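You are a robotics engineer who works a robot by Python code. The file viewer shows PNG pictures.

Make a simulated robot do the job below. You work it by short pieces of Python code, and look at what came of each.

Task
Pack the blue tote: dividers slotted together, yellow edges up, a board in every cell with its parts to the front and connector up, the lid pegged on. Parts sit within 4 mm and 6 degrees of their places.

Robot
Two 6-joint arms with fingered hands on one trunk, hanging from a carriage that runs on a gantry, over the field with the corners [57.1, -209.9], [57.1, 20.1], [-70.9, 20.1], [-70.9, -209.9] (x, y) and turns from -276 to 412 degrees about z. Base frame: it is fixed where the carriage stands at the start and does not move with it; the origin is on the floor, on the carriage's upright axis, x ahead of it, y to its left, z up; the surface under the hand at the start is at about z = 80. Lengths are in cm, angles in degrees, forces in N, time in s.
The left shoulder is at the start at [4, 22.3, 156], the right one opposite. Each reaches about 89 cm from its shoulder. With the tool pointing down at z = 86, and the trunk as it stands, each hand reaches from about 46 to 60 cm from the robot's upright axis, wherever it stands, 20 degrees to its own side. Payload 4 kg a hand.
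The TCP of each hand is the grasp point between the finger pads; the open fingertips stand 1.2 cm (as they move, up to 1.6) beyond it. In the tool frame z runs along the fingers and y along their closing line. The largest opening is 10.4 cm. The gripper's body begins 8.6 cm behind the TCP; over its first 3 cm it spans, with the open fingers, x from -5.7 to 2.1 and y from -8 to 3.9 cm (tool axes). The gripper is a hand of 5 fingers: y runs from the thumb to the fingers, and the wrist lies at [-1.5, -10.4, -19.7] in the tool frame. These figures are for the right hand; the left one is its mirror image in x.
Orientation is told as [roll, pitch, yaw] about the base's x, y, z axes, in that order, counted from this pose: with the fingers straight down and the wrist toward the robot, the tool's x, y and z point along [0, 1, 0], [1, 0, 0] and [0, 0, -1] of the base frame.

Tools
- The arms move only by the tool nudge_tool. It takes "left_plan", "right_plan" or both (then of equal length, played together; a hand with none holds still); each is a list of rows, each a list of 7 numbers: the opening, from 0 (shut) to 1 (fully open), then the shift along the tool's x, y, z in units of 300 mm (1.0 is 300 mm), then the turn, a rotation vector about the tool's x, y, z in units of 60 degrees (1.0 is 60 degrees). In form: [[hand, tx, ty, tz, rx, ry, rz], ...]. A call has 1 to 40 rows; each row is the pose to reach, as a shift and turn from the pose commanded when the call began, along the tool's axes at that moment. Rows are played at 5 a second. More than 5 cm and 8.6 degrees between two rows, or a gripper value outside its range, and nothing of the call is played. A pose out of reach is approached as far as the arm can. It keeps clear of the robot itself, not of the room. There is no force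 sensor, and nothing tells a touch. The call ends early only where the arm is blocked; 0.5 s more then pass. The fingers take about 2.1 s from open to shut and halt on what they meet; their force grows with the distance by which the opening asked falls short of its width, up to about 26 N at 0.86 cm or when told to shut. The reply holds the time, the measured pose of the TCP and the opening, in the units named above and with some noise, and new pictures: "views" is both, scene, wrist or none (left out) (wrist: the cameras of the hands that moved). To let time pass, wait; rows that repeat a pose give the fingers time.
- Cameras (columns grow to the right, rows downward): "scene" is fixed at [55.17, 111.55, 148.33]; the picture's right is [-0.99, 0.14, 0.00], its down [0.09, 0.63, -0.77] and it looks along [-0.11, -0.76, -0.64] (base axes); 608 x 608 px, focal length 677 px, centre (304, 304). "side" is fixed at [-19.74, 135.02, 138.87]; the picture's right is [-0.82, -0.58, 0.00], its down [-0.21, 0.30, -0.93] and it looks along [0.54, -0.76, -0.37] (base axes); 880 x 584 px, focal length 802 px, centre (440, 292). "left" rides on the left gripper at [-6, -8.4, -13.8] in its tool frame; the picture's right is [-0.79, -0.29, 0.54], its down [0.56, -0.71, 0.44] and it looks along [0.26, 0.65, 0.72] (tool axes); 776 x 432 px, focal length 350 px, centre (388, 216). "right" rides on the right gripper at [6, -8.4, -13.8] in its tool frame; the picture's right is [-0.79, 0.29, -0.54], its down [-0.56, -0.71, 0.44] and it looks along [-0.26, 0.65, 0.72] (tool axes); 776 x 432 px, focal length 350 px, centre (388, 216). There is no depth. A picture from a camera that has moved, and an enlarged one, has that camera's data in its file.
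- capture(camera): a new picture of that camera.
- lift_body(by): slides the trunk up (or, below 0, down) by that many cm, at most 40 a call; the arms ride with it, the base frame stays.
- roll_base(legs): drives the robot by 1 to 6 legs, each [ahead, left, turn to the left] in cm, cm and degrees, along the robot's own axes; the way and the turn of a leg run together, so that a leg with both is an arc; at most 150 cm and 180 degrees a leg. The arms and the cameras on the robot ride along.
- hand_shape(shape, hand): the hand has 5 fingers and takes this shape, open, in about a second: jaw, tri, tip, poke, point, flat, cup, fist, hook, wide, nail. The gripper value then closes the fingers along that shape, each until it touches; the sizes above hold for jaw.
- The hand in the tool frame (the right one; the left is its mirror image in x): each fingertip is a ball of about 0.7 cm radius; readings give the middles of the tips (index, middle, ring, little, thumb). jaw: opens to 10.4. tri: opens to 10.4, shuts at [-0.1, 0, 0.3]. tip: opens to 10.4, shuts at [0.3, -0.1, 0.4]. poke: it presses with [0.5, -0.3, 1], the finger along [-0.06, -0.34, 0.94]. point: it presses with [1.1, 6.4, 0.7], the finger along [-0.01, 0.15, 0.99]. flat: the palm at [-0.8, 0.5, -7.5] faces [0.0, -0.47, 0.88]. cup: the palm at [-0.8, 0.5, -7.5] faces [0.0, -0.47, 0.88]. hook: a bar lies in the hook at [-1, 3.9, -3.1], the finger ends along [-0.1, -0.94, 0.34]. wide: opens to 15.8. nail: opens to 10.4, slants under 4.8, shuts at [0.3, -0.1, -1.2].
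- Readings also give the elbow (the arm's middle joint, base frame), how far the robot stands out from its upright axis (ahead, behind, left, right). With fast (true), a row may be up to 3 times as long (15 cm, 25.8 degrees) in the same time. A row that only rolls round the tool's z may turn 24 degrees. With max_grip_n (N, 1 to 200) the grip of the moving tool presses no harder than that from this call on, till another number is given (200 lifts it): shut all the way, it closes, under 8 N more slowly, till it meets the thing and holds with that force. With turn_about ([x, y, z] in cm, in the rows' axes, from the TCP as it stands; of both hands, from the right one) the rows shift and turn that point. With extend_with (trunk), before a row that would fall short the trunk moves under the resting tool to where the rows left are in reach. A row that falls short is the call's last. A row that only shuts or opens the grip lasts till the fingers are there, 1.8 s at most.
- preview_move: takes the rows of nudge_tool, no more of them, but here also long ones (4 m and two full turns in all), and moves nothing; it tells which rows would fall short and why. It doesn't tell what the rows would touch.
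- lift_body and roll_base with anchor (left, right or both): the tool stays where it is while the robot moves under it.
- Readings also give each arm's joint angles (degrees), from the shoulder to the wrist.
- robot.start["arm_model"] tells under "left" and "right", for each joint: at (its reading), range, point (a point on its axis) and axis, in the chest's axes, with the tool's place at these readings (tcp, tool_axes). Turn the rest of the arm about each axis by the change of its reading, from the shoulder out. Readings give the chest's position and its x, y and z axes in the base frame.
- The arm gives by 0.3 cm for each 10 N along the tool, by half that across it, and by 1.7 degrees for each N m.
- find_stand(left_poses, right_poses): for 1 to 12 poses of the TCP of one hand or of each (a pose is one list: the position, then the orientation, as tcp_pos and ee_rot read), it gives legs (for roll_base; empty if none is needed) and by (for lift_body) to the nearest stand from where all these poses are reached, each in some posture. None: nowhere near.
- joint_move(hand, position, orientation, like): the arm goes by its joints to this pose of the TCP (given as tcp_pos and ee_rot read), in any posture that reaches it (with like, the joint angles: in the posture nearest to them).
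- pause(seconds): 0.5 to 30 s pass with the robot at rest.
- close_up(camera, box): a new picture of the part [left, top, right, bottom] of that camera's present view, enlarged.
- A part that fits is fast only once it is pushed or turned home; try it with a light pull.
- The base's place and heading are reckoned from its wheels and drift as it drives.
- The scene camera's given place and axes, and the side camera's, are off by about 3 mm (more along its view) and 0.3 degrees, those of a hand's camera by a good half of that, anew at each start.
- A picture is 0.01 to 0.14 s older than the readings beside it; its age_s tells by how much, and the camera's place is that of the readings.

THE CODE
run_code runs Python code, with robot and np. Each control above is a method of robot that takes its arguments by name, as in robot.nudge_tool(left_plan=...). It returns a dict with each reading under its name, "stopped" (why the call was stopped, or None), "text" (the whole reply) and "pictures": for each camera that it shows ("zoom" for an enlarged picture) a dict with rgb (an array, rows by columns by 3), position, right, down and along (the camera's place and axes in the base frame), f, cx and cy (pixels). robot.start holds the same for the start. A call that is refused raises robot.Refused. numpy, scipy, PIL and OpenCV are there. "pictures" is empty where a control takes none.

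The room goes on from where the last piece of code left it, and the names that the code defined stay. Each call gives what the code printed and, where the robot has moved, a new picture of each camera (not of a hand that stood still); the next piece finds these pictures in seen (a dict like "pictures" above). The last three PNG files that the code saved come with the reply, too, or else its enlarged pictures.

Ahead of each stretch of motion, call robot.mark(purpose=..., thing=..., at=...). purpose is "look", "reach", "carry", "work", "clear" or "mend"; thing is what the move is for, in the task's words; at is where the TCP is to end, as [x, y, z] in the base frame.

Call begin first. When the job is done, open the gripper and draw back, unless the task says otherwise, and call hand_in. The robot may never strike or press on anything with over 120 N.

Request:
begin()

```text
The code runs in /workdir/runs/start0.
time: 0.0
left_tcp_pos: [32.14, 41.54, 104.76]
left_ee_rot: [-0.1, 0.0, 0.0]
left_finger_gap: 10.36
left_shape: jaw
left_fingertips: [[-1.12, 5.8, 0.28], [1.05, 5.93, 0.36], [3.15, 5.92, -0.07], [5.46, 5.51, -1.89], [0.0, -5.94, 0.2]]
left_joint angles: [-35.9, 40.3, 0.0, 116.3, 16.9, -40.7, 26.0]
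left_elbow: [-8.95, 44.54, 132.94]
right_tcp_pos: [62.18, 4.05, 98.16]
right_ee_rot: [0.1, -0.1, 0.0]
right_finger_gap: 10.38
right_shape: jaw
right_fingertips: [[1.16, 5.8, 0.38], [-1.01, 5.94, 0.39], [-3.12, 5.85, 0.02], [-5.54, 5.54, -1.8], [0.06, -5.94, 0.28]]
right_joint angles: [39.8, -17.8, 0.0, 28.5, 148.3, 35.6, -152.4]
right_elbow: [27.4, -11.76, 132.76]
trunk travel left (down, up): [-73.3, 6.7]
robot x, y, heading: [0.25, 0.1, -0.4]
stands out: [69.7, 16.1, 52.2, 29.3]
chest position: [0.13, -0.05, 155.94]
chest axes: [[1.0, 0.0, 0.0], [0.0, 1.0, 0.0], [0.0, 0.0, 1.0]]
at 0 s; pictures: scene, right, left, side
```

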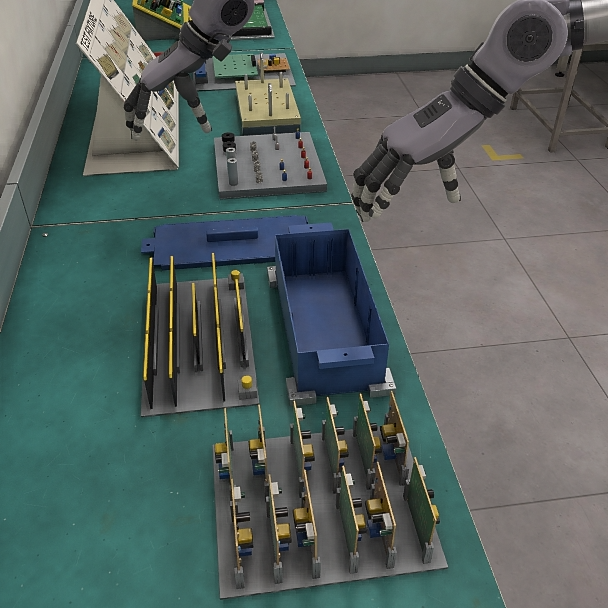

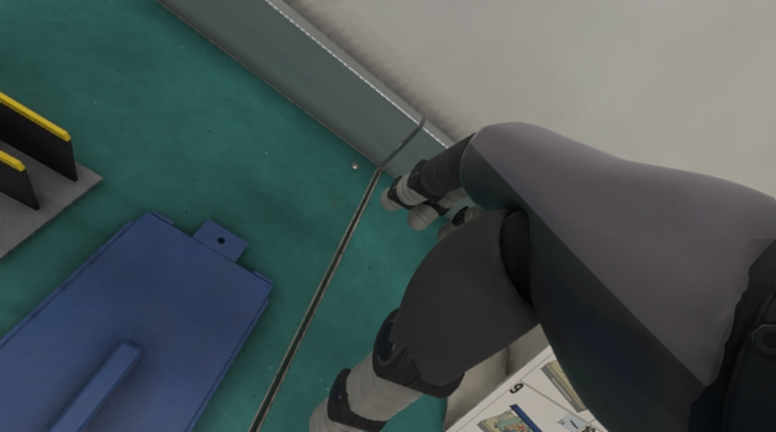

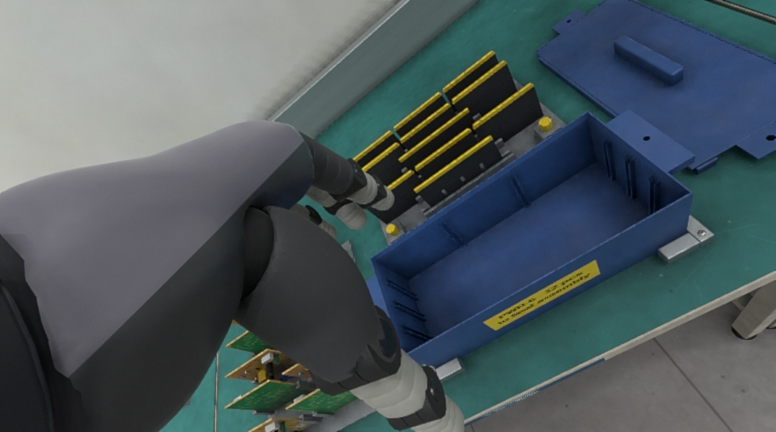

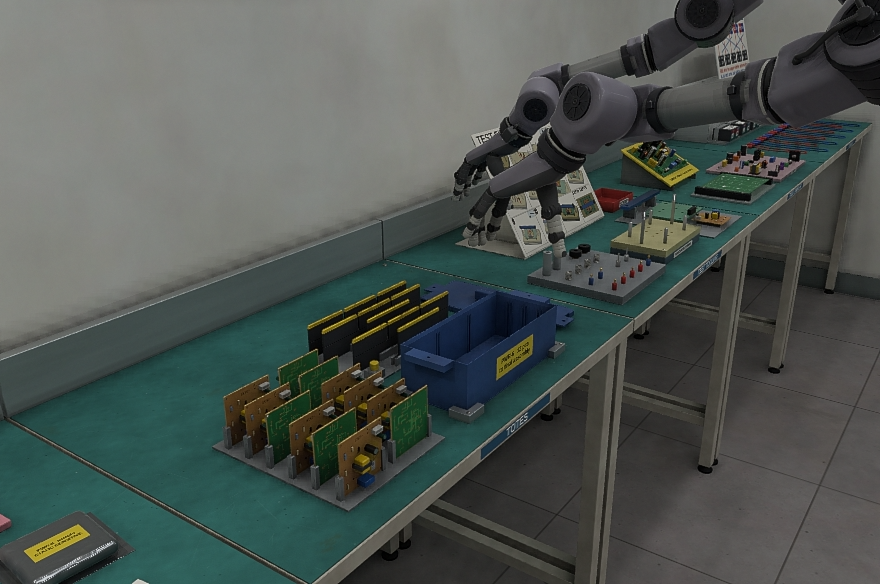

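```python
print(robot.start.keys())
print(robot.start['arm_model'])
from PIL import Image
def cu(cam, box, name):
    r = robot.close_up(camera=cam, box=box)
    p = r['pictures']['zoom']
    Image.fromarray(p['rgb']).save(name+'.png')
    print(name, p['rgb'].shape, {k:(np.round(v,4).tolist() if k!='rgb' and not isinstance(v,str) else None) for k,v in p.items() if k!='rgb'})
    return p
z1=cu('scene',[130,240,280,420],'a1')
z2=cu('scene',[200,385,460,605],'a2')
z3=cu('scene',[250,210,410,410],'a3')
for k,p in robot.start['pictures'].items(): print(k,{a:b for a,b in p.items() if a!='rgb'})
```

```text
dict_keys(['stopped', 'text', 'time', 'left_tcp_pos', 'left_ee_rot', 'left_finger_gap', 'left_shape', 'left_fingertips', 'left_joint angles', 'left_elbow', 'right_tcp_pos', 'right_ee_rot', 'right_finger_gap', 'right_shape', 'right_fingertips', 'right_joint angles', 'right_elbow', 'trunk travel left (down, up)', 'robot x, y, heading', 'stands out', 'chest position', 'chest axes', 'pictures', 'arm_model'])
{'left': {'at': [-35.91, 40.28, 0.0, 116.3, 16.91, -40.75, 26.05], 'range': [[-66.0, 170.0], [-23.0, 147.0], [0.0, 0.0], [2.0, 144.0], [-164.0, 164.0], [-115.0, 115.0], [-172.0, 172.0]], 'point': [[4.0, 15.23, 0.0], [4.0, 22.3, 0.0], [-0.62, 28.97, -6.38], [-8.94, 44.55, -23.04], [0.06, 43.47, -27.99], [21.67, 43.08, -31.63], [24.98, 43.08, -36.02]], 'axis': [[0.0, -1.0, 0.0], [0.81, 0.0, -0.5865], [0.0, 0.0, 0.0], [-0.3792, -0.7628, -0.5237], [-0.9243, 0.2865, 0.252], [-0.3506, -0.8985, -0.2643], [-0.602, -0.0001, 0.7985]], 'slides': [False, False, False, False, False, False, False], 'tcp': [32.12, 41.58, -51.35], 'tool_axes': [[-0.0001, 1.0, 0.0], [1.0, 0.0001, 0.0002], [0.0002, 0.0, -1.0]]}, 'right': {'at': [39.83, -17.82, 0.0, 28.46, 148.32, 35.63, -152.44], 'range':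 [[-66.0, 170.0], [-23.0, 147.0], [0.0, 0.0], [2.0, 144.0], [-164.0, 164.0], [-115.0, 115.0], [-172.0, 172.0]], 'point': [[4.0, -15.24, 0.0], [4.0, -22.3, 0.0], [10.29, -19.14, -7.55], [27.31, -11.77, -23.22], [35.06, -8.67, -29.32], [51.7, 2.53, -38.15], [55.01, 2.53, -42.54]], 'axis': [[0.0, -1.0, 0.0], [-0.768, 0.0, -0.6405], [0.0, 0.0, 0.0], [0.196, -0.952, -0.235], [0.902, 0.2691, -0.3376], [-0.3688, 0.8868, -0.2786], [0.6024, -0.0003, -0.7982]], 'slides': [False, False, False, False, False, False, False], 'tcp': [62.16, 4.03, -57.87], 'tool_axes': [[0.0006, 1.0, 0.0001], [1.0, -0.0006, 0.0007], [0.0007, 0.0001, -1.0]]}}
a1 (608, 608, 3) {'position': [55.17, 111.55, 148.33], 'right': [-0.9898, 0.1423, 0.0], 'down': [0.091, 0.6326, -0.7691], 'along': [-0.1095, -0.7613, -0.6391], 'f': 2285.3, 'cx': 638.4, 'cy': 216.2, 'age_s': 0.075}
a2 (608, 608, 3) {'position': [55.17, 111.55, 148.33], 'right': [-0.9898, 0.1423, 0.0], 'down': [0.091, 0.6326, -0.7691], 'along': [-0.1095, -0.7613, -0.6391], 'f': 1582.1, 'cx': 243.2, 'cy': -102.9, 'age_s': 0.075}
a3 (608, 608, 3) {'position': [55.17, 111.55, 148.33], 'right': [-0.9898, 0.1423, 0.0], 'down': [0.091, 0.6326, -0.7691], 'along': [-0.1095, -0.7613, -0.6391], 'f': 2056.7, 'cx': 225.0, 'cy': 285.8, 'age_s': 0.075}
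scene {'position': array([ 55.17, 111.55, 148.33]), 'right': array([-0.9898,  0.1423,  0.    ]), 'down': array([ 0.091 ,  0.6326, -0.7691]), 'along': array([-0.1095, -0.7613, -0.6391]), 'f': 676.6, 'cx': 304.0, 'cy': 304.0, 'age_s': 0.075}
right {'position': array([ 53.89,   9.88, 111.97]), 'right': array([ 0.2862, -0.7888,  0.544 ]), 'down': array([-0.7069, -0.5571, -0.4358]), 'along': array([ 0.6468, -0.26  , -0.7171]), 'f': 349.6, 'cx': 388.0, 'cy': 216.0, 'age_s': 0.019}
left {'position': array([ 23.79,  35.6 , 118.59]), 'right': array([-0.2877, -0.7887, -0.5433]), 'down': array([-0.7067,  0.5578, -0.4354]), 'along': array([ 0.6463,  0.2587, -0.7178]), 'f': 349.6, 'cx': 388.0, 'cy': 216.0, 'age_s': 0.042}
side {'position': array([-19.74, 135.02, 138.87]), 'right': array([-0.8176, -0.5758,  0.    ]), 'down': array([-0.2109,  0.2995, -0.9305]), 'along': array([ 0.5357, -0.7608, -0.3663]), 'f': 802.3, 'cx': 440.0, 'cy': 292.0, 'age_s': 0.088}
at 0 s; pictures: a1.png, a2.png, a3.png
```

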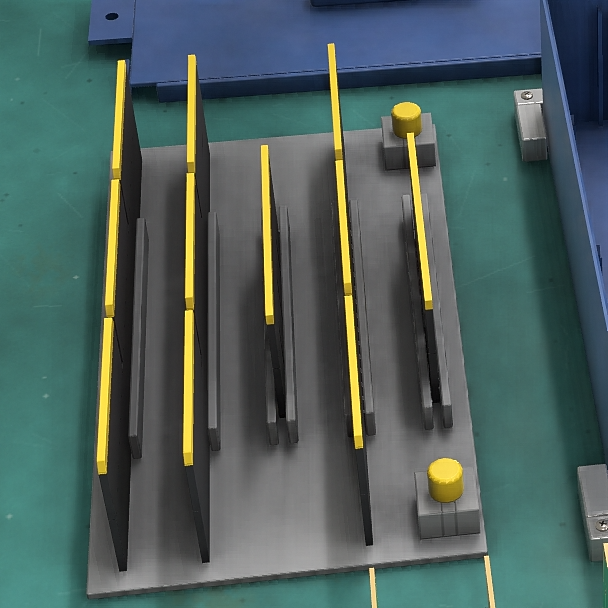

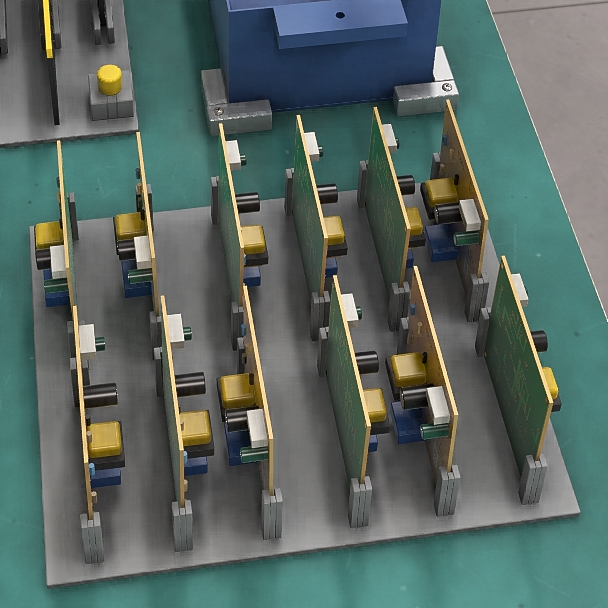

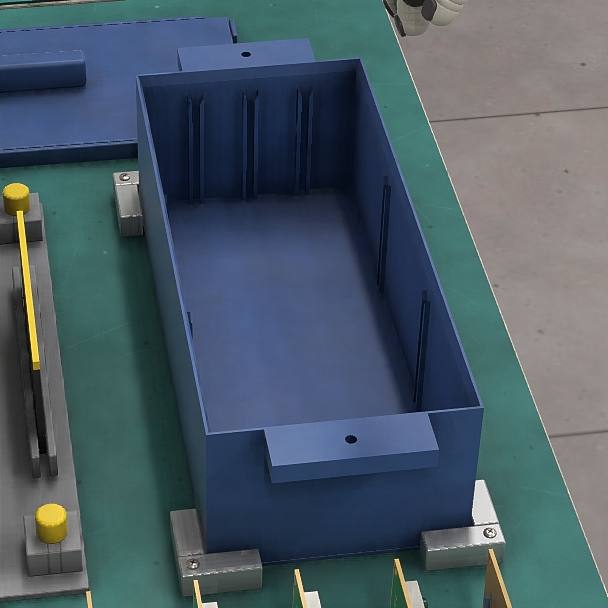

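```python
z4=cu('side',[290,265,470,390],'a1')
z5=cu('side',[205,335,455,520],'a2')
z6=cu('side',[390,270,590,430],'a3')
```

```text
a1 (584, 880, 3) {'position': [-19.74, 135.02, 138.87], 'right': [-0.8176, -0.5758, 0.0], 'down': [-0.2109, 0.2995, -0.9305], 'along': [0.5357, -0.7608, -0.3663], 'f': 3748.2, 'cx': 720.3, 'cy': 126.1, 'age_s': 0.088}
a2 (584, 880, 3) {'position': [-19.74, 135.02, 138.87], 'right': [-0.8176, -0.5758, 0.0], 'down': [-0.2109, 0.2995, -0.9305], 'along': [0.5357, -0.7608, -0.3663], 'f': 2532.6, 'cx': 787.2, 'cy': -135.7, 'age_s': 0.088}
a3 (584, 880, 3) {'position': [-19.74, 135.02, 138.87], 'right': [-0.8176, -0.5758, 0.0], 'down': [-0.2109, 0.2995, -0.9305], 'along': [0.5357, -0.7608, -0.3663], 'f': 2928.3, 'cx': 257.5, 'cy': 80.3, 'age_s': 0.088}
at 0 s; pictures: a1.png, a2.png, a3.png
```

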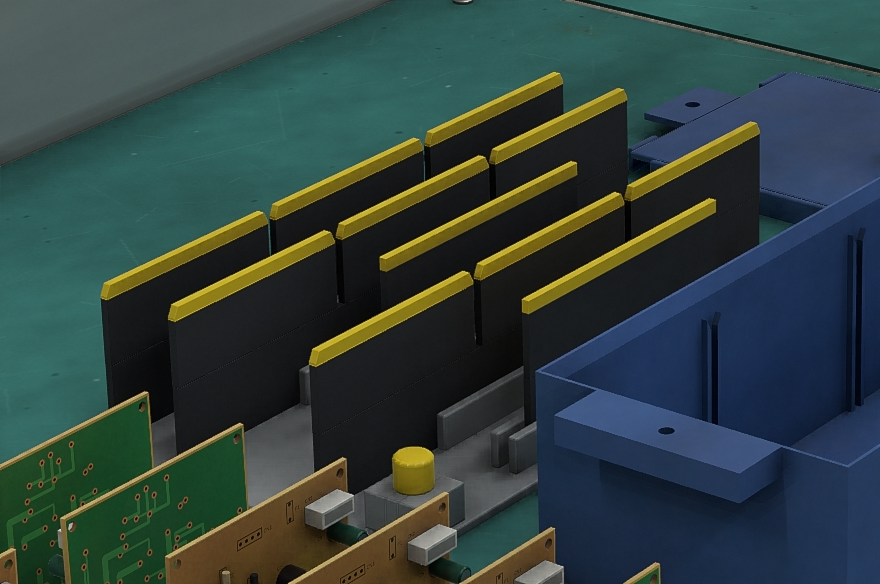

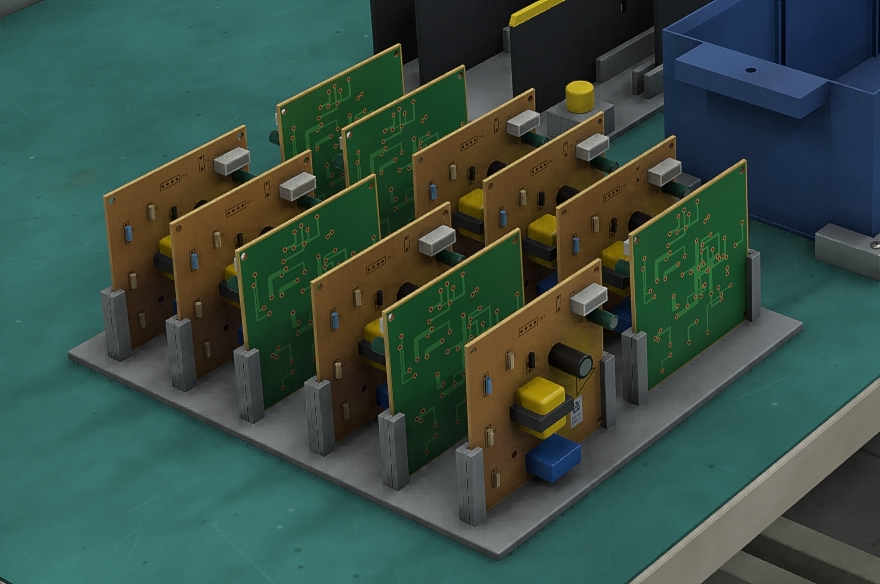

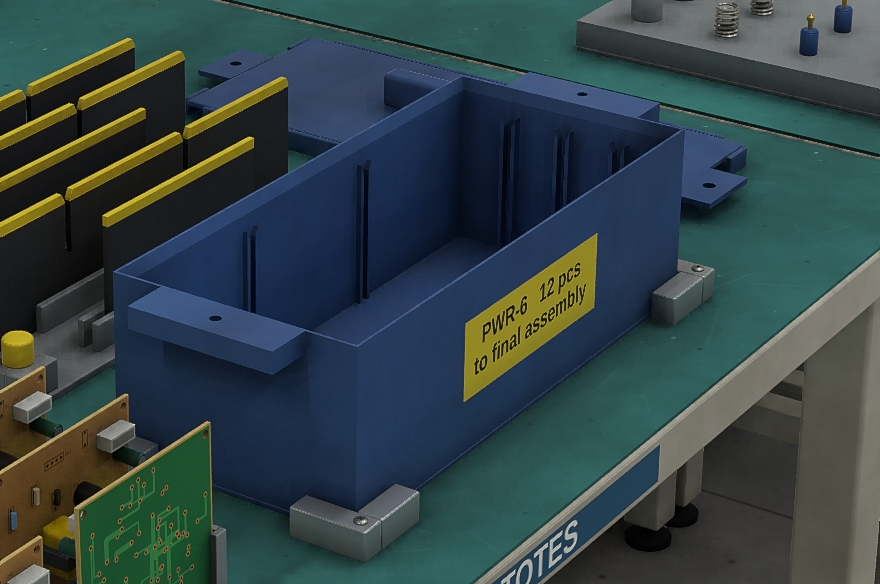

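```python
z7=cu('left',[340,40,580,250],'b1')
z8=cu('left',[520,0,776,200],'b2')
z9=cu('left',[350,100,730,400],'b3')
```

```text
b1 (432, 776, 3) {'position': [23.79, 35.6, 118.59], 'right': [-0.2877, -0.7887, -0.5433], 'down': [-0.7067, 0.5578, -0.4354], 'along': [0.6463, 0.2587, -0.7178], 'f': 719.3, 'cx': 239.9, 'cy': 362.1, 'age_s': 0.042}
b2 (432, 776, 3) {'position': [23.79, 35.6, 118.59], 'right': [-0.2877, -0.7887, -0.5433], 'down': [-0.7067, 0.5578, -0.4354], 'along': [0.6463, 0.2587, -0.7178], 'f': 755.2, 'cx': -62.1, 'cy': 466.6, 'age_s': 0.042}
b3 (432, 776, 3) {'position': [23.79, 35.6, 118.59], 'right': [-0.2877, -0.7887, -0.5433], 'down': [-0.7067, 0.5578, -0.4354], 'along': [0.6463, 0.2587, -0.7178], 'f': 503.5, 'cx': 217.3, 'cy': 167.0, 'age_s': 0.042}
at 0 s; pictures: b1.png, b2.png, b3.png
```

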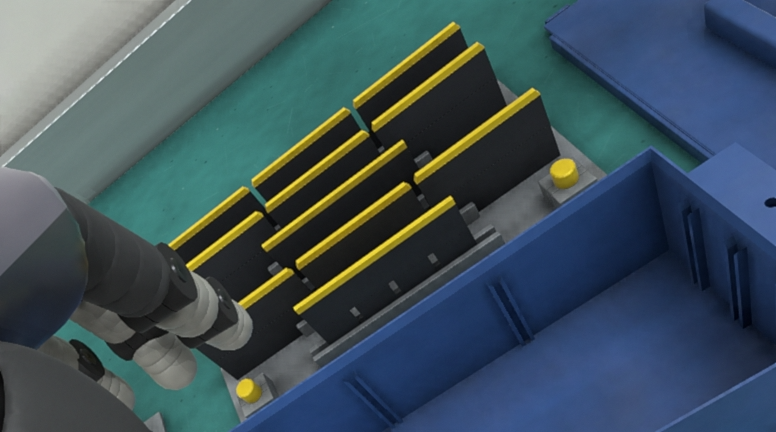

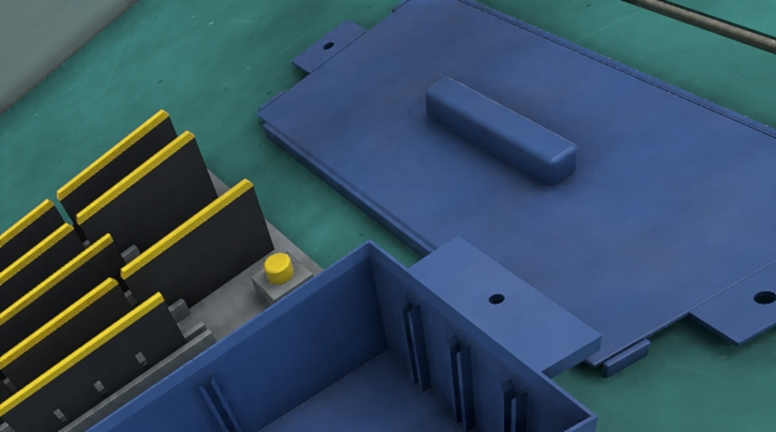

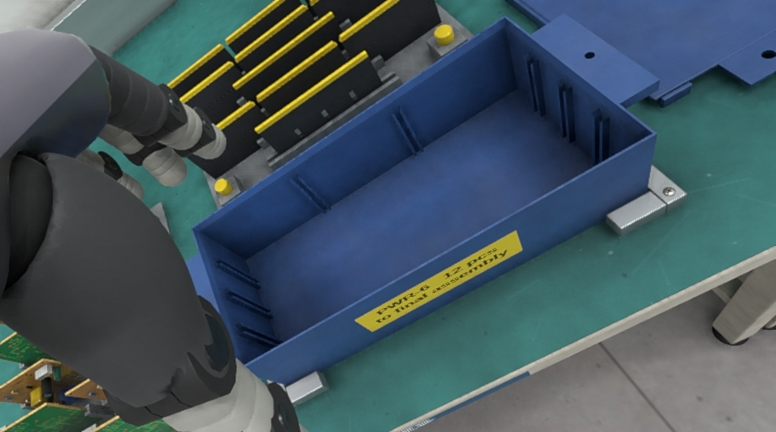

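```python
import numpy as np, cv2
from scipy.spatial.transform import Rotation as Rot
np.set_printoptions(precision=2, suppress=True, linewidth=160)
def ray(p,u,v):
    d=np.array(p['along'])+np.array(p['right'])*(u-p['cx'])/p['f']+np.array(p['down'])*(v-p['cy'])/p['f']
    return np.array(p['position'],float), d/np.linalg.norm(d)
def proj(p,X):
    X=np.atleast_2d(X)-np.array(p['position'])
    z=X@np.array(p['along'])
    return np.stack([p['cx']+p['f']*(X@np.array(p['right']))/z, p['cy']+p['f']*(X@np.array(p['down']))/z],-1).squeeze()
def onz(p,u,v,z,ax=2):
    o,d=ray(p,u,v); return o+d*(z-o[ax])/d[ax]
def tri(*obs):
    A=np.zeros((3,3));b=np.zeros(3);R=[]
    for p,u,v in obs:
        o,d=ray(p,u,v);M=np.eye(3)-np.outer(d,d);A+=M;b+=M@o;R.append((o,M))
    X=np.linalg.solve(A,b)
    return X,[round(float(np.linalg.norm(M@(X-o))),2) for o,M in R]
pts={
'rim xh yl':[(z3,136,75),(z6,462,77),(z9,504,17),(z7,652,148),(z8,370,241)],
'rim xl yl':[(z3,360,59),(z6,685,128),(z9,656,133),(z8,598,417)],
'rim xl yh':[(z3,483,407),(z6,359,346)],
'rim xh yh':[(z3,205,433),(z6,114,271),(z9,193,229)],
'hole yl':[(z3,246,54),(z6,582,94),(z9,590,55),(z8,496,299)],
'hole yh':[(z3,351,439),(z6,215,318)],
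'peg yh':[(z1,446,466),(z4,413,455),(z7,247,388)],
'peg yl':[(z1,406,109),(z7,564,169)],
'lid hole xh':[(z1,111,16),(z4,692,104),(z8,328,45)],
'lid hole xl':[(z6,709,185),(z8,765,297)],
'S1 yh':[(z1,428,301),(z4,526,301),(z7,295,308)],
'S1 yl':[(z1,410,134),(z4,713,199),(z7,452,198)],
'L1 yh':[(z1,358,440),(z4,314,349)],
'L1 yl':[(z1,331,44),(z4,755,122),(z7,535,90)],
'S2 yh':[(z1,270,316),(z4,383,258),(z7,263,245)],
'S2 yl':[(z1,264,146),(z4,573,162),(z7,403,141)],
'L2 yh':[(z1,188,456),(z4,173,305)],
'L2 yl':[(z1,192,55),(z4,622,89),(z7,480,44)],
'L3 yh':[(z1,102,465),(z4,106,283)],
'L3 yl':[(z1,121,61),(z4,558,72),(z7,455,23)],
'rack xl yh':[(z2,579,513),(z5,499,554)],
'rack xh yh':[(z2,48,585),(z5,68,354)],
}
for k,v in pts.items(): print(k,*tri(*v))
```

```text
rim xh yl [47.01 23.51 88.45] [0.51, 0.42, 0.13, 0.06, 0.05]
rim xl yl [35.24 23.4  88.44] [0.37, 0.28, 0.11, 0.09]
rim xl yh [35.25 49.88 88.22] [0.25, 0.25]
rim xh yh [47.03 50.23 88.46] [0.4, 0.31, 0.16]
hole yl [41.14 22.31 88.49] [0.44, 0.36, 0.08, 0.11]
hole yh [41.2  51.07 88.24] [0.29, 0.29]
peg yh [53.64 48.53 82.95] [0.46, 0.38, 0.14]
peg yl [53.58 25.12 83.32] [0.3, 0.3]
lid hole xh [68.08 12.53 81.05] [0.54, 0.46, 0.21]
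lid hole xl [38.99 12.75 80.63] [0.11, 0.11]
S1 yh [53.72 42.38 86.35] [0.37, 0.39, 0.17]
S1 yl [53.7  31.26 86.33] [0.41, 0.35, 0.16]
L1 yh [57.05 49.37 86.05] [0.23, 0.23]
L1 yl [56.88 23.95 86.31] [0.45, 0.36, 0.17]
S2 yh [60.09 42.38 86.37] [0.35, 0.39, 0.16]
S2 yl [60.1  31.28 86.36] [0.43, 0.39, 0.15]
L2 yh [63.46 49.32 86.02] [0.26, 0.26]
L2 yl [63.26 23.93 86.29] [0.48, 0.38, 0.17]
L3 yh [66.66 49.29 86.  ] [0.24, 0.24]
L3 yl [66.48 23.95 86.32] [0.46, 0.39, 0.18]
rack xl yh [34.57 76.46 79.99] [0.2, 0.2]
rack xh yh [58.92 76.38 79.83] [0.26, 0.26]
at 0 s; pictures: none, as the robot has not moved
```

```python
y1=cu('side',[310,410,457,508],'a1')
y2=cu('scene',[345,440,450,545],'a2')
y3=cu('scene',[265,215,367,317],'a3')
```

```text
a1 (584, 880, 3) {'position': [-19.74, 135.02, 138.87], 'right': [-0.8176, -0.5758, 0.0], 'down': [-0.2109, 0.2995, -0.9305], 'along': [0.5357, -0.7608, -0.3663], 'f': 4780.8, 'cx': 776.7, 'cy': -703.2, 'age_s': 0.088}
a2 (608, 608, 3) {'position': [55.17, 111.55, 148.33], 'right': [-0.9898, 0.1423, 0.0], 'down': [0.091, 0.6326, -0.7691], 'along': [-0.1095, -0.7613, -0.6391], 'f': 3917.6, 'cx': -237.4, 'cy': -787.5, 'age_s': 0.075}
a3 (608, 608, 3) {'position': [55.17, 111.55, 148.33], 'right': [-0.9898, 0.1423, 0.0], 'down': [0.091, 0.6326, -0.7691], 'along': [-0.1095, -0.7613, -0.6391], 'f': 4032.8, 'cx': 232.5, 'cy': 530.5, 'age_s': 0.075}
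at 0 s; pictures: a1.png, a2.png, a3.png
```

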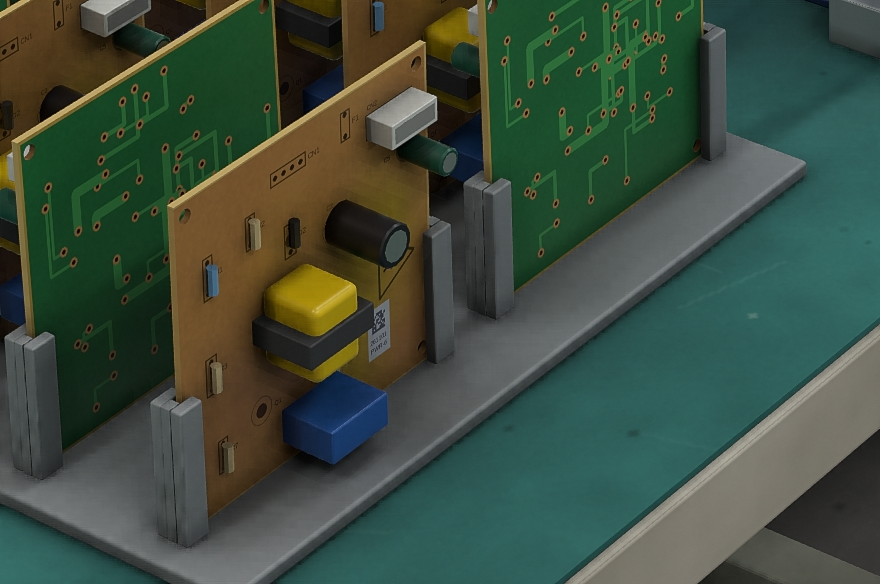

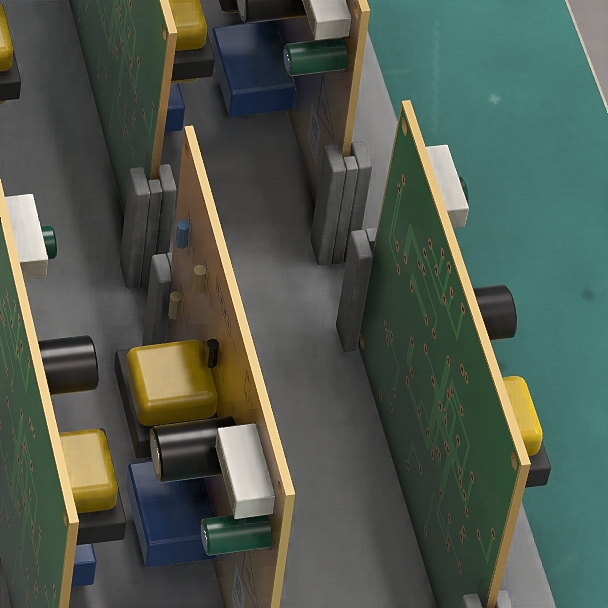

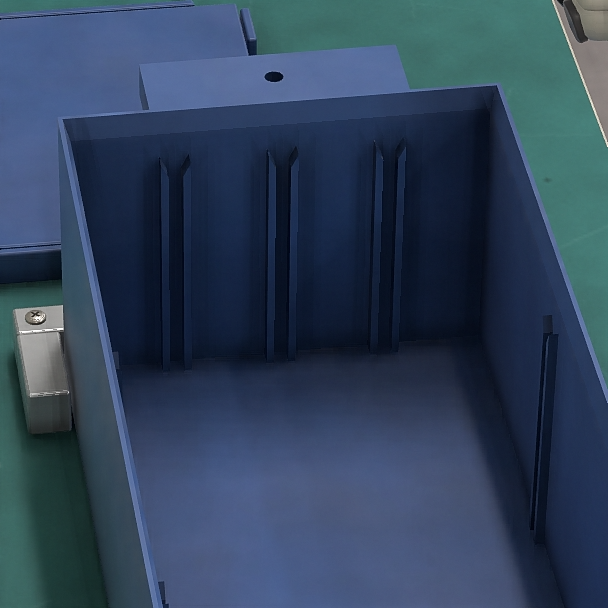

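```python
y4=cu('scene',[345,125,470,250],'a1')
y5=cu('side',[440,160,600,280],'a2')
y6=cu('scene',[115,50,225,160],'a3')
def R_of(rpy):
    R0=np.array([[0,1,0],[1,0,0],[0,0,-1]],float).T
    return Rot.from_euler('xyz',rpy,degrees=True).as_matrix()@R0
def tips(r,h):
    R=R_of(r[h+'_ee_rot']); return np.array(r[h+'_tcp_pos'])+np.array(r[h+'_fingertips'])@R.T
print(proj(y4,tips(robot.start,'left')));print(proj(y5,tips(robot.start,'left')));print(proj(y5,tips(robot.start,'right')));print(proj(y6,tips(robot.start,'right')))
```

```text
a1 (608, 608, 3) {'position': [55.17, 111.55, 148.33], 'right': [-0.9898, 0.1423, 0.0], 'down': [0.091, 0.6326, -0.7691], 'along': [-0.1095, -0.7613, -0.6391], 'f': 3290.8, 'cx': -199.4, 'cy': 870.7, 'age_s': 0.075}
a2 (584, 880, 3) {'position': [-19.74, 135.02, 138.87], 'right': [-0.8176, -0.5758, 0.0], 'down': [-0.2109, 0.2995, -0.9305], 'along': [0.5357, -0.7608, -0.3663], 'f': 3904.3, 'cx': 50.7, 'cy': 642.4, 'age_s': 0.088}
a3 (608, 608, 3) {'position': [55.17, 111.55, 148.33], 'right': [-0.9898, 0.1423, 0.0], 'down': [0.091, 0.6326, -0.7691], 'along': [-0.1095, -0.7613, -0.6391], 'f': 3739.5, 'cx': 1044.7, 'cy': 1403.9, 'age_s': 0.075}
[[ 71.99 367.99]
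 [ 84.48 415.98]
 [103.68 446.27]
 [146.03 431.8 ]
 [529.81 353.91]]
[[297.93 355.01]
 [254.83 375.1 ]
 [216.21 379.07]
 [184.68 340.25]
 [637.09 434.72]]
[[124.12 177.3 ]
 [150.6  166.23]
 [180.44 147.65]
 [218.73  95.09]
 [383.93 213.03]]
[[114.87 493.34]
 [113.61 462.07]
 [117.96 420.51]
 [122.6  330.95]
 [508.09 450.04]]
at 0 s; pictures: a1.png, a2.png, a3.png
```

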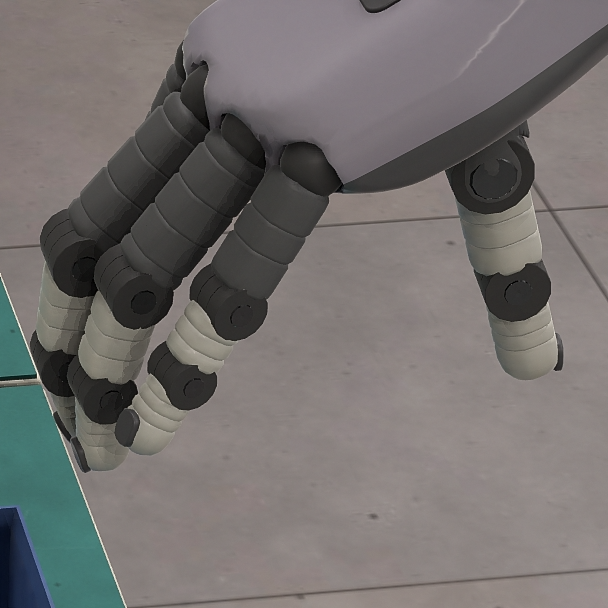

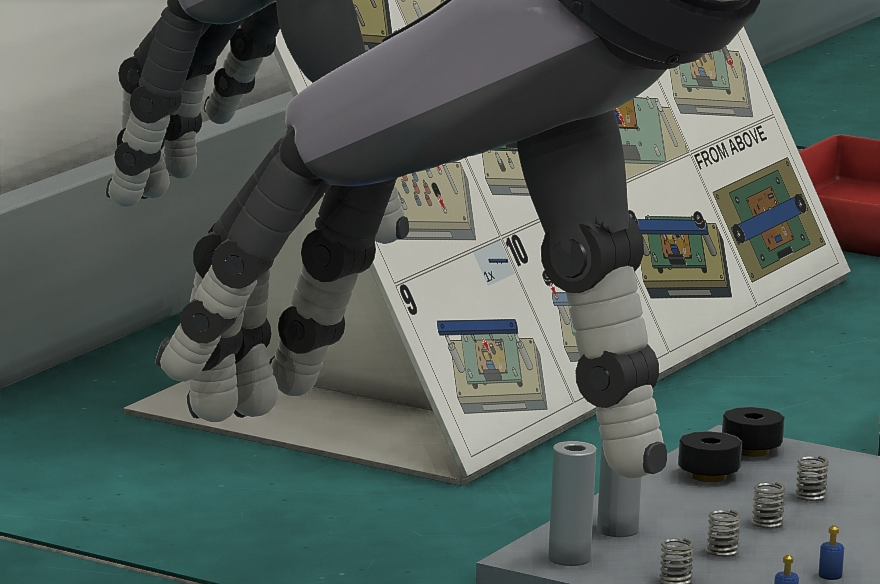

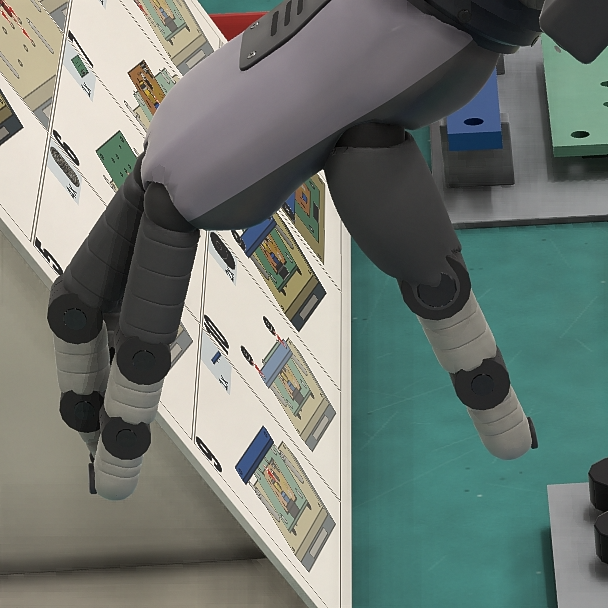

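```python
AM=robot.start['arm_model']
JI=[0,1,3,4,5,6]
def rotm(a,th):
    K=np.array([[0,-a[2],a[1]],[a[2],0,-a[0]],[-a[1],a[0],0]]); return np.eye(3)+np.sin(th)*K+(1-np.cos(th))*K@K
class Arm:
    def __init__(s,h):
        m=AM[h]; s.q0=np.array(m['at'])[JI]; s.rng=np.array(m['range'])[JI]
        s.P=np.array(m['point'])[JI]; s.A=np.array(m['axis'])[JI]; s.A/=np.linalg.norm(s.A,axis=1)[:,None]
        s.t=np.array(m['tcp']); s.R=np.array(m['tool_axes']).T
        u,_,vt=np.linalg.svd(s.R); s.R=u@vt
    def fk(s,q,jac=False):
        R=np.eye(3);t=np.zeros(3);Ps=[];As=[]
        for i in range(6):
            Ps.append(R@s.P[i]+t);As.append(R@s.A[i])
            Ri=rotm(s.A[i],np.radians(q[i]-s.q0[i])); t=t+R@(s.P[i]-Ri@s.P[i]); R=R@Ri
        p=R@s.t+t; Rt=R@s.R
        if not jac: return p,Rt,np.array(Ps)
        As=np.array(As);Ps=np.array(Ps)
        return p,Rt,np.vstack([np.cross(As,p-Ps).T,As.T*30])
    def ik(s,p,R,q,it=40,lim=True):
        q=np.array(q,float)
        for k in range(it):
            pp,RR,J=s.fk(q,True)
            e=np.r_[p-pp,30*cv2.Rodrigues(R@RR.T)[0].ravel()]
            n=np.linalg.norm(e)
            if n<0.02: break
            dq=np.degrees(J.T@np.linalg.solve(J@J.T+(0.05+0.3*min(n,20))*np.eye(6),e))
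            m=np.abs(dq).max()
            if m>25: dq*=25/m
            q+=dq
            if lim: q=np.clip(q,s.rng[:,0],s.rng[:,1])
        return q,n
    def margin(s,q): return np.minimum(q-s.rng[:,0],s.rng[:,1]-q).min()
ARM={h:Arm(h) for h in('left','right')}
def Rz(a): return Rot.from_euler('z',a,degrees=True).as_matrix()
def tochest(stand,p,R):
    x,y,hd,z=stand; C=Rz(hd); return C.T@(np.array(p)-[x,y,z]),C.T@R
for h in ARM:
    a=ARM[h]; 
    for q in ([0,0,2,0,0,0],[0,0,90,0,0,0]):
        p,R,Ps=a.fk(q); print(h,q,p,'\n',Ps,'\n',R)
rs=np.random.RandomState(0)
def allik(h,stand,p,R,n=30):
    a=ARM[h];pc,Rc=tochest(stand,p,R);out=[]
    for i in range(n):
        q,e=a.ik(pc,Rc,rs.uniform(a.rng[:,0],a.rng[:,1]))
        if e<0.05 and not any(np.abs(q-o).max()<3 for o in out): out.append(q)
    return out
for yaw in range(-180,180,30):
    print(yaw,allik('left',(5,18,0,145),[44,45,90],R_of([0,0,yaw])))
```

```text
left [0, 0, 2, 0, 0, 0] [  2.34  27.07 -87.53] 
 [[  4.    15.23   0.  ]
 [  4.    22.3    0.  ]
 [  7.03  22.3  -34.41]
 [  4.36  22.3  -44.39]
 [  5.09  28.57 -65.38]
 [  5.28  28.57 -70.87]] 
 [[-0.    0.82 -0.57]
 [ 1.    0.    0.  ]
 [ 0.   -0.57 -0.82]]
left [0, 0, 90, 0, 0, 0] [ 59.95  27.06 -40.96] 
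 [[  4.    15.23   0.  ]
 [  4.    22.3    0.  ]
 [  7.03  22.3  -34.41]
 [ 16.91  22.3  -37.43]
 [ 37.91  28.56 -37.43]
 [ 43.41  28.56 -37.43]] 
 [[-0.   0.6  0.8]
 [ 1.  -0.   0. ]
 [ 0.   0.8 -0.6]]
right [0, 0, 2, 0, 0, 0] [  2.31 -27.05 -87.54] 
 [[  4.   -15.24   0.  ]
 [  4.   -22.3    0.  ]
 [  7.03 -22.3  -34.41]
 [  4.34 -22.3  -44.4 ]
 [  5.07 -28.56 -65.39]
 [  5.26 -28.56 -70.88]] 
 [[ 0.    0.82 -0.57]
 [ 1.    0.    0.  ]
 [ 0.   -0.57 -0.82]]
right [0, 0, 90, 0, 0, 0] [ 59.96 -27.05 -40.98] 
 [[  4.   -15.24   0.  ]
 [  4.   -22.3    0.  ]
 [  7.03 -22.3  -34.41]
 [ 16.91 -22.3  -37.44]
 [ 37.92 -28.56 -37.45]
 [ 43.41 -28.56 -37.45]] 
 [[-0.   0.6  0.8]
 [ 1.   0.   0. ]
 [ 0.   0.8 -0.6]]
-180 []
-150 []
-120 [array([  14.04,   21.38,   64.77, -130.22,  103.98,   52.1 ]), array([  12.43,   11.07,   83.96,   45.08, -113.58, -111.93])]
-90 [array([   5.  ,   25.56,   72.82, -117.35,   86.06,   77.76]), array([  3.23,  16.89,  94.49,  54.19, -95.22, -84.4 ])]
-60 [array([ -6.49,  17.85, 103.95,  48.7 , -76.  , -57.74]), array([  -4.96,   28.32,   83.16, -114.95,   65.32,  105.17])]
-30 [array([ -12.52,   28.84,   93.91, -129.61,   49.42,  142.25]), array([-13.4 ,  11.27, 109.47,  28.44, -62.77, -29.66])]
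0 [array([ -15.59,   24.92,  104.82, -160.82,   51.17, -172.  ]), array([-15.78,  -0.13, 108.91,  -0.09, -56.13,  -0.04])]
30 [array([-14.26,  -9.68, 102.99, -29.08, -56.49,  34.05])]
60 [array([ -9.06, -14.61,  94.63, -48.19, -68.03,  66.89]), array([  -9.9 ,    3.67,  109.88,  151.42,   81.54, -119.17])]
90 [array([ -1.97,  -1.47, 103.01, 141.  ,  98.6 , -96.96]), array([ -0.77, -15.54,  85.11, -52.68, -86.43,  94.35])]
120 [array([   8.48,  -13.4 ,   75.69,  -44.64, -104.68,  120.67])]
150 []
at 0 s; pictures: none, as the robot has not moved
```

```python
need=[]
for z in (86,97):
    need+=[((66.5,36.7,z),0),((54,36.7,z),0),((38,36.7,z),0),((38,36.7,z),180),((41,32,z),90),((41,41,z),90)]
    for x in (37,56):
        for y in (60,71): need+=[((x,y,z+1),0),((x,y,z+1),180)]
    for x in (37,46):
        for y in (28,45): need+=[((x,y,z+1),0),((x,y,z+1),180)]
need+=[((53.5,12.6,82),90),((53.5,12.6,95),90),((41,22,90),60),((53.6,25,83),90)]
def solve_branch(h,stand,p,yaw):
    a=ARM[h]; rel=yaw-stand[2]
    q=np.array([-10,5,100,0,-55,0.])
    q[3]=(-0.55*rel if h=='left' else 0.55*rel); q[5]=(rel if h=='left' else -rel); q[4]=-55-abs(rel)*0.35
    pc,Rc=tochest(stand,p,R_of([0,0,yaw]))
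    return a.ik(pc,Rc,q,it=30)
def score(stand,h='right',verbose=False):
    s=99
    for p,yaw in need:
        q,e=solve_branch(h,stand,p,yaw)
        m=min(ARM[h].margin(q),q[2]-20,-q[4]-15)-3*e
        if verbose: print(p,yaw,q,round(e,2),round(m,1))
        s=min(s,m)
        if s<-25 and not verbose: break
    return s
import time,itertools
t=time.time();res=[]
for st in itertools.product((10,20,30),(0,10,18),(60,75,90),(135,143,151)):
    res.append((score(st),st))
res.sort(reverse=True);print(res[:12],time.time()-t)
```

```text
[(np.float64(-25.777453362586392), (10, 18, 90, 151)), (np.float64(-25.792686108147848), (20, 0, 90, 143)), (np.float64(-26.886258594276732), (20, 18, 75, 151)), (np.float64(-26.970340480373373), (10, 18, 90, 143)), (np.float64(-27.43386511833396), (20, 10, 75, 151)), (np.float64(-27.477760621744174), (30, 0, 90, 151)), (np.float64(-28.49337664915307), (30, 10, 60, 151)), (np.float64(-28.57761664283767), (30, 10, 75, 143)), (np.float64(-29.34165130931699), (20, 10, 90, 143)), (np.float64(-29.929872325411907), (10, 0, 75, 135)), (np.float64(-29.93807839216393), (30, 18, 75, 143)), (np.float64(-29.975366672472802), (10, 10, 90, 135))] 2.822153091430664
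at 0 s; pictures: none, as the robot has not moved
```

```python
score((20,10,90,143),verbose=True)
for yaw in range(-30,211,30):
    print(yaw,allik('right',(20,10,90,143),[44,45,90],R_of([0,0,yaw])))
```

```text
(66.5, 36.7, 86) 0 [-21.82  16.1  100.43 -22.09 -82.38  99.47] 0.0 32.6
(54, 36.7, 86) 0 [-20.78  -6.86 101.48 -43.96 -81.7   94.59] 0.0 16.1
(38, 36.7, 86) 0 [-22.14 -23.    93.45 -71.69 -73.55 100.33] 9.78 -29.3
(38, 36.7, 86) 180 [-17.28   2.68 113.29  39.67 -94.13 -85.54] 0.0 20.9
(41, 32, 86) 90 [-43.2  -15.95 120.2   -4.22 -39.71 -12.48] 0.0 7.0
(41, 41, 86) 90 [-28.32 -13.92 113.35  -7.83 -47.65  -7.39] 0.0 9.1
(37, 60, 87) 0 [ 21.21 -21.3   50.86 -56.48 -85.66 110.21] 0.0 1.7
(37, 60, 87) 180 [ 23.35   0.18  68.37  37.16 -91.4  -89.01] 0.01 23.1
(37, 71, 87) 0 [ 52.53 -16.79   2.   -48.9  -70.65 128.04] 3.03 -27.1
(37, 71, 87) 180 [  57.91    0.18    7.66   38.51  -70.11 -104.71] 3.14 -21.8
(56, 60, 87) 0 [ 18.65  -1.9   61.28 -39.2  -82.53  96.83] 0.01 21.1
(56, 60, 87) 180 [  32.18   19.76   48.58   52.68  -91.87 -104.82] 0.01 23.1
(56, 71, 87) 0 [ 53.69  -1.08   2.   -43.91 -61.38 115.63] 9.58 -46.8
(56, 71, 87) 180 [  58.86   14.54    6.21   41.98  -80.23 -118.85] 6.97 -34.7
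(37, 28, 87) 0 [-38.57 -23.   103.11 -79.8  -61.64 100.73] 15.83 -47.5
(37, 28, 87) 180 [-32.     0.45 124.44  37.4  -91.78 -88.33] 0.0 19.6
(37, 45, 87) 0 [ -7.58 -23.    83.27 -68.25 -81.41 100.88] 7.46 -22.4
(37, 45, 87) 180 [ -3.52   0.33 102.85  37.69 -97.38 -84.3 ] 0.0 17.6
(46, 28, 87) 0 [-36.53 -23.   108.12 -60.72 -69.51  96.08] 1.69 -5.1
(46, 28, 87) 180 [-35.2   26.85 122.52  58.52 -77.22 -81.9 ] 0.01 21.5
(46, 45, 87) 0 [ -7.43 -18.07  89.33 -55.38 -83.7   95.05] 0.0 4.9
(46, 45, 87) 180 [ -3.88  16.86 100.7   53.92 -93.21 -83.7 ] 0.0 21.8
(66.5, 36.7, 97) 0 [ -24.39   24.94  121.51  -14.1  -101.33   97.52] 0.01 13.6
(54, 36.7, 97) 0 [-19.46  -9.98 120.96 -46.63 -95.73  79.19] 0.0 13.0
(38, 36.7, 97) 0 [-23.68 -23.   113.69 -86.99 -70.84  79.74] 23.9 -71.7
(38, 36.7, 97) 180 [ -16.57    5.32  133.06   44.93 -108.42  -70.46] 0.0 6.6
(41, 32, 97) 90 [-45.14 -23.   142.31  -4.21 -59.37 -25.1 ] 2.81 -8.4
(41, 41, 97) 90 [-27.25 -22.24 133.54 -10.23 -67.92 -16.33] 0.0 0.8
(37, 60, 98) 0 [ 20.11 -23.    71.47 -61.4  -97.5   94.45] 3.55 -10.7
(37, 60, 98) 180 [  23.05    0.45   89.16   39.58 -107.57  -76.2 ] 0.01 7.4
(37, 71, 98) 0 [ 44.42 -19.44  34.54 -49.29 -92.23 108.32] 0.0 3.6
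(37, 71, 98) 180 [ 46.69   0.16  48.72  37.23 -94.38 -86.82] 0.0 20.6
(56, 60, 98) 0 [ 19.24  -2.34  80.88 -39.71 -98.3   84.17] 0.0 16.7
(56, 60, 98) 180 [  26.84   25.35   76.13   61.46 -104.92  -86.11] 0.0 10.1
(56, 71, 98) 0 [ 40.19  -1.73  46.69 -38.34 -88.23  92.82] 0.01 21.2
(56, 71, 98) 180 [  69.41   16.23    2.     40.05  -86.36 -115.27] 2.2 -24.6
(37, 28, 98) 0 [ -57.55  -23.    121.11 -110.9   -26.66   92.  ] 36.86 -110.6
(37, 28, 98) 180 [ -32.3     1.72  144.     40.54 -106.96  -74.81] 0.7 -2.1
(37, 45, 98) 0 [ -7.38 -23.   102.39 -78.9  -86.43  82.24] 16.88 -50.6
(37, 45, 98) 180 [  -1.53    1.21  121.4    42.21 -113.02  -70.42] 0.0 2.0
(46, 28, 98) 0 [-37.55 -23.   128.83 -68.8  -69.36  72.81] 14.32 -43.0
(46, 28, 98) 180 [-45.71  56.23 142.2   67.21 -59.95 -59.05] 0.0 1.8
(46, 45, 98) 0 [ -5.67 -23.   107.   -61.35 -93.66  78.51] 1.19 -3.6
(46, 45, 98) 180 [ -4.04  25.98 119.43  64.63 -99.98 -66.03] 0.0 15.0
(53.5, 12.6, 82) 90 [-66.    12.19 104.67  -4.57  -2.31  16.52] 3.15 -22.1
(53.5, 12.6, 95) 90 [ -66.     57.19  119.28 -118.53  -67.7   155.63] 50.04 -150.1
(41, 22, 90) 60 [-61.78 -23.   124.21 -30.78 -23.08  18.07] 7.14 -21.4
(53.6, 25, 83) 90 [-53.86  15.17 111.52  -0.66 -20.68  15.78] 0.0 5.7
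-30 [array([   1.61,  -19.61,   85.46,  -51.91, -106.1 ,  117.6 ])]
0 [array([ -7.74, -22.77,  93.58, -59.75, -85.64,  91.58]), array([  -9.12,   -8.84,  113.22,  133.57,   98.88, -101.21])]
30 [array([ -17.06,   -3.31,  119.4 ,  145.61,   82.03, -122.88]), array([-16.13, -22.7 , 102.4 , -54.61, -66.  ,  63.68])]
60 [array([-21.03, -18.15, 110.88, -33.94, -55.49,  29.1 ])]
90 [array([-22.2 ,  -7.64, 117.49,  -4.62, -58.14,  -4.13])]
120 [array([-19.98,   5.95, 119.02,  23.1 , -66.04, -29.48]), array([ -19.33,   29.12,  105.43, -135.17,   50.73,  150.5 ])]
150 [array([ -12.28,   28.93,   95.45, -117.45,   64.76,  112.66]), array([-13.61,  14.82, 115.06,  44.32, -78.29, -53.96])]
180 [array([ -4.29,  14.94, 107.34,  52.47, -97.24, -78.89]), array([  -2.67,   25.75,   86.33, -117.05,   86.19,   85.12])]
210 [array([   6.16,   20.8 ,   79.37, -127.86,  106.31,   59.8 ])]
at 0 s; pictures: none, as the robot has not moved
```

```python
needD=[];needB=[];needL=[]
for z in (86,96):
    needD+=[((66.5,36.7,z),0),((57,36.7,z),0),((54,36.7,z),0),((38.3,36.7,z),0),((41,32,z),90),((41,41,z),90)]
    for x in (37,56):
        for y in (60.5,70.5): needB+=[((x,y,z+1),0),((x,y,z+1),180)]
    for x in (37.5,46):
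        for y in (28,45.5): needB+=[((x,y,z+1),0),((x,y,z+1),180)]
needL=[((53.5,12.6,82),90),((53.5,12.6,92),80),((41,36.7,92),0),((41,22,90),30),((41,51,90),30),((53.6,25,83),30),((53.6,48,83),30)]
def search(nd,grid):
    global need; need=nd
    res=[(round(float(score(st)),1),st) for st in itertools.product(*grid)]
    res.sort(reverse=True); return res[:10]
t=time.time()
print(search(needB,[(0,5,10,15),(10,15,20),(60,70,80,90),(134,139,144,149)]),time.time()-t)
print(search(needD,[(0,5,10,15),(5,10,15,20),(45,60,70,80,90),(139,144,149)]),time.time()-t)
print(search(needL,[(0,5,10,15),(0,10,20),(30,45,60,70,80,90),(139,144,149)]),time.time()-t)
```

```text
[(-25.4, (5, 10, 80, 139)), (-25.4, (0, 15, 90, 144)), (-25.5, (10, 20, 80, 149)), (-25.6, (10, 10, 90, 134)), (-25.9, (15, 15, 80, 134)), (-25.9, (5, 15, 70, 149)), (-25.9, (0, 20, 80, 134)), (-25.9, (0, 10, 80, 134)), (-26.0, (0, 20, 70, 139)), (-26.0, (0, 15, 80, 139))] 6.432016372680664
[(14.8, (0, 10, 80, 149)), (14.7, (5, 5, 90, 149)), (14.4, (0, 5, 80, 149)), (13.4, (5, 5, 90, 144)), (13.4, (0, 10, 80, 144)), (13.1, (0, 5, 80, 144)), (12.3, (0, 15, 80, 149)), (12.1, (0, 5, 90, 149)), (11.4, (0, 5, 80, 139)), (10.3, (5, 10, 90, 149))] 16.59109663963318
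[(3.6, (10, 0, 80, 149)), (3.0, (10, 0, 80, 144)), (2.0, (5, 0, 70, 144)), (1.6, (0, 10, 60, 144)), (-0.6, (5, 0, 80, 149)), (-1.7, (5, 0, 70, 139)), (-2.5, (15, 0, 80, 149)), (-5.0, (5, 10, 70, 149)), (-6.0, (0, 10, 60, 149)), (-6.5, (5, 10, 60, 149))] 22.238794088363647
at 0 s; pictures: none, as the robot has not moved
```

```python
def marg(stand,p,yaw,h='right'):
    q,e=solve_branch(h,stand,p,yaw); return min(ARM[h].margin(q),q[2]-15,-q[4]-12)-3*e
bx=[56,52.2,48.4,44.6,40.8,37]
turn={(0,0):1,(0,1):1,(0,5):1,(1,2):1,(1,4):1}
def table(st,verbose=False):
    B={};C={}
    for r,y in enumerate((60.5,70.5)):
        for c in (0,1,2,4,5):
            B[r,c]=[min(marg(st,(bx[c],y,z),yaw) for z in (87,92 if r==1 else 95)) for yaw in (0,180)]
    for x in (37.5,46):
        for y in (28,45.5):
            C[x,y]=[min(marg(st,(x,y,z),yaw) for z in (87,96.5)) for yaw in (0,180)]
    if verbose:
        for k,v in {**B,**C}.items(): print(k,turn.get(k,''),np.round(v,0))
    out=[]
    for pl in (0,1):
        out.append(min(min(v[pl] for v in C.values()),min(v[(pl+turn.get(k,0))%2] for k,v in B.items())))
    return np.round(out,1)
t=time.time();res=[]
for st in itertools.product((5,12,19,26),(14,20),(75,90,105),(138,145)):
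    res.append((table(st),st))
print(sorted(res,key=lambda r:-r[0][0])[:5]);print(sorted(res,key=lambda r:-r[0][1])[:5],time.time()-t)
```

```text
[(array([ -7.9, -62.6]), (5, 20, 90, 138)), (array([-16.5, -26.1]), (5, 14, 90, 138)), (array([-17.1, -69.7]), (5, 20, 90, 145)), (array([-19.5, -91.9]), (5, 14, 105, 145)), (array([-21.1, -92.3]), (12, 14, 105, 145))]
[(array([-106.2,   -1.8]), (26, 14, 105, 145)), (array([-83.1, -20.4]), (19, 20, 90, 145)), (array([-114.2,  -20.7]), (12, 14, 90, 138)), (array([-134.4,  -22.7]), (26, 20, 105, 145)), (array([-84.9, -25.3]), (19, 14, 90, 145))] 22.424428462982178
at 0 s; pictures: none, as the robot has not moved
```

```python
for st in [(5,20,90,138),(10,20,90,138),(10,20,100,138),(18,20,95,140)]:
    print(st); table(st,True)
```

```text
(5, 20, 90, 138)
(0, 0) 1 [12. 14.]
(0, 1) 1 [10. 17.]
(0, 2)  [10. 18.]
(0, 4)  [11. 17.]
(0, 5) 1 [12. 14.]
(1, 0)  [ 24. -25.]
(1, 1)  [22.  7.]
(1, 2) 1 [20. 11.]
(1, 4) 1 [18. 11.]
(1, 5)  [15. 11.]
(37.5, 28)  [ -8. -51.]
(37.5, 45.5)  [ 7. 10.]
(46, 28)  [ -3. -63.]
(46, 45.5)  [6. 9.]
(10, 20, 90, 138)
(0, 0) 1 [10. 17.]
(0, 1) 1 [ 9. 18.]
(0, 2)  [10. 18.]
(0, 4)  [10. 13.]
(0, 5) 1 [ 3. 10.]
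(1, 0)  [21. -3.]
(1, 1)  [20. 11.]
(1, 2) 1 [19. 11.]
(1, 4) 1 [14. 11.]
(1, 5)  [ 9. 10.]
(37.5, 28)  [-111.  -47.]
(37.5, 45.5)  [-22.   6.]
(46, 28)  [ -2. -58.]
(46, 45.5)  [11.  4.]
(10, 20, 100, 138)
(0, 0) 1 [ 6. 37.]
(0, 1) 1 [ 3. 39.]
(0, 2)  [ 2. 39.]
(0, 4)  [ 4. 29.]
(0, 5) 1 [ 6. 26.]
(1, 0)  [15. 19.]
(1, 1)  [13. 21.]
(1, 2) 1 [11. 22.]
(1, 4) 1 [10. 22.]
(1, 5)  [11. 20.]
(37.5, 28)  [-134. -100.]
(37.5, 45.5)  [  1. -19.]
(46, 28)  [ -11. -107.]
(46, 45.5)  [  3. -15.]
(18, 20, 95, 140)
(0, 0) 1 [ 9. 28.]
(0, 1) 1 [10. 28.]
(0, 2)  [11. 25.]
(0, 4)  [ 2. 16.]
(0, 5) 1 [-12.  11.]
(1, 0)  [18. 17.]
(1, 1)  [17. 17.]
(1, 2) 1 [17. 16.]
(1, 4) 1 [ 9. 15.]
(1, 5)  [ 5. 14.]
(37.5, 28)  [-151.  -26.]
(37.5, 45.5)  [-69.   2.]
(46, 28)  [-46. -67.]
(46, 45.5)  [-2.  6.]
at 0 s; pictures: none, as the robot has not moved
```

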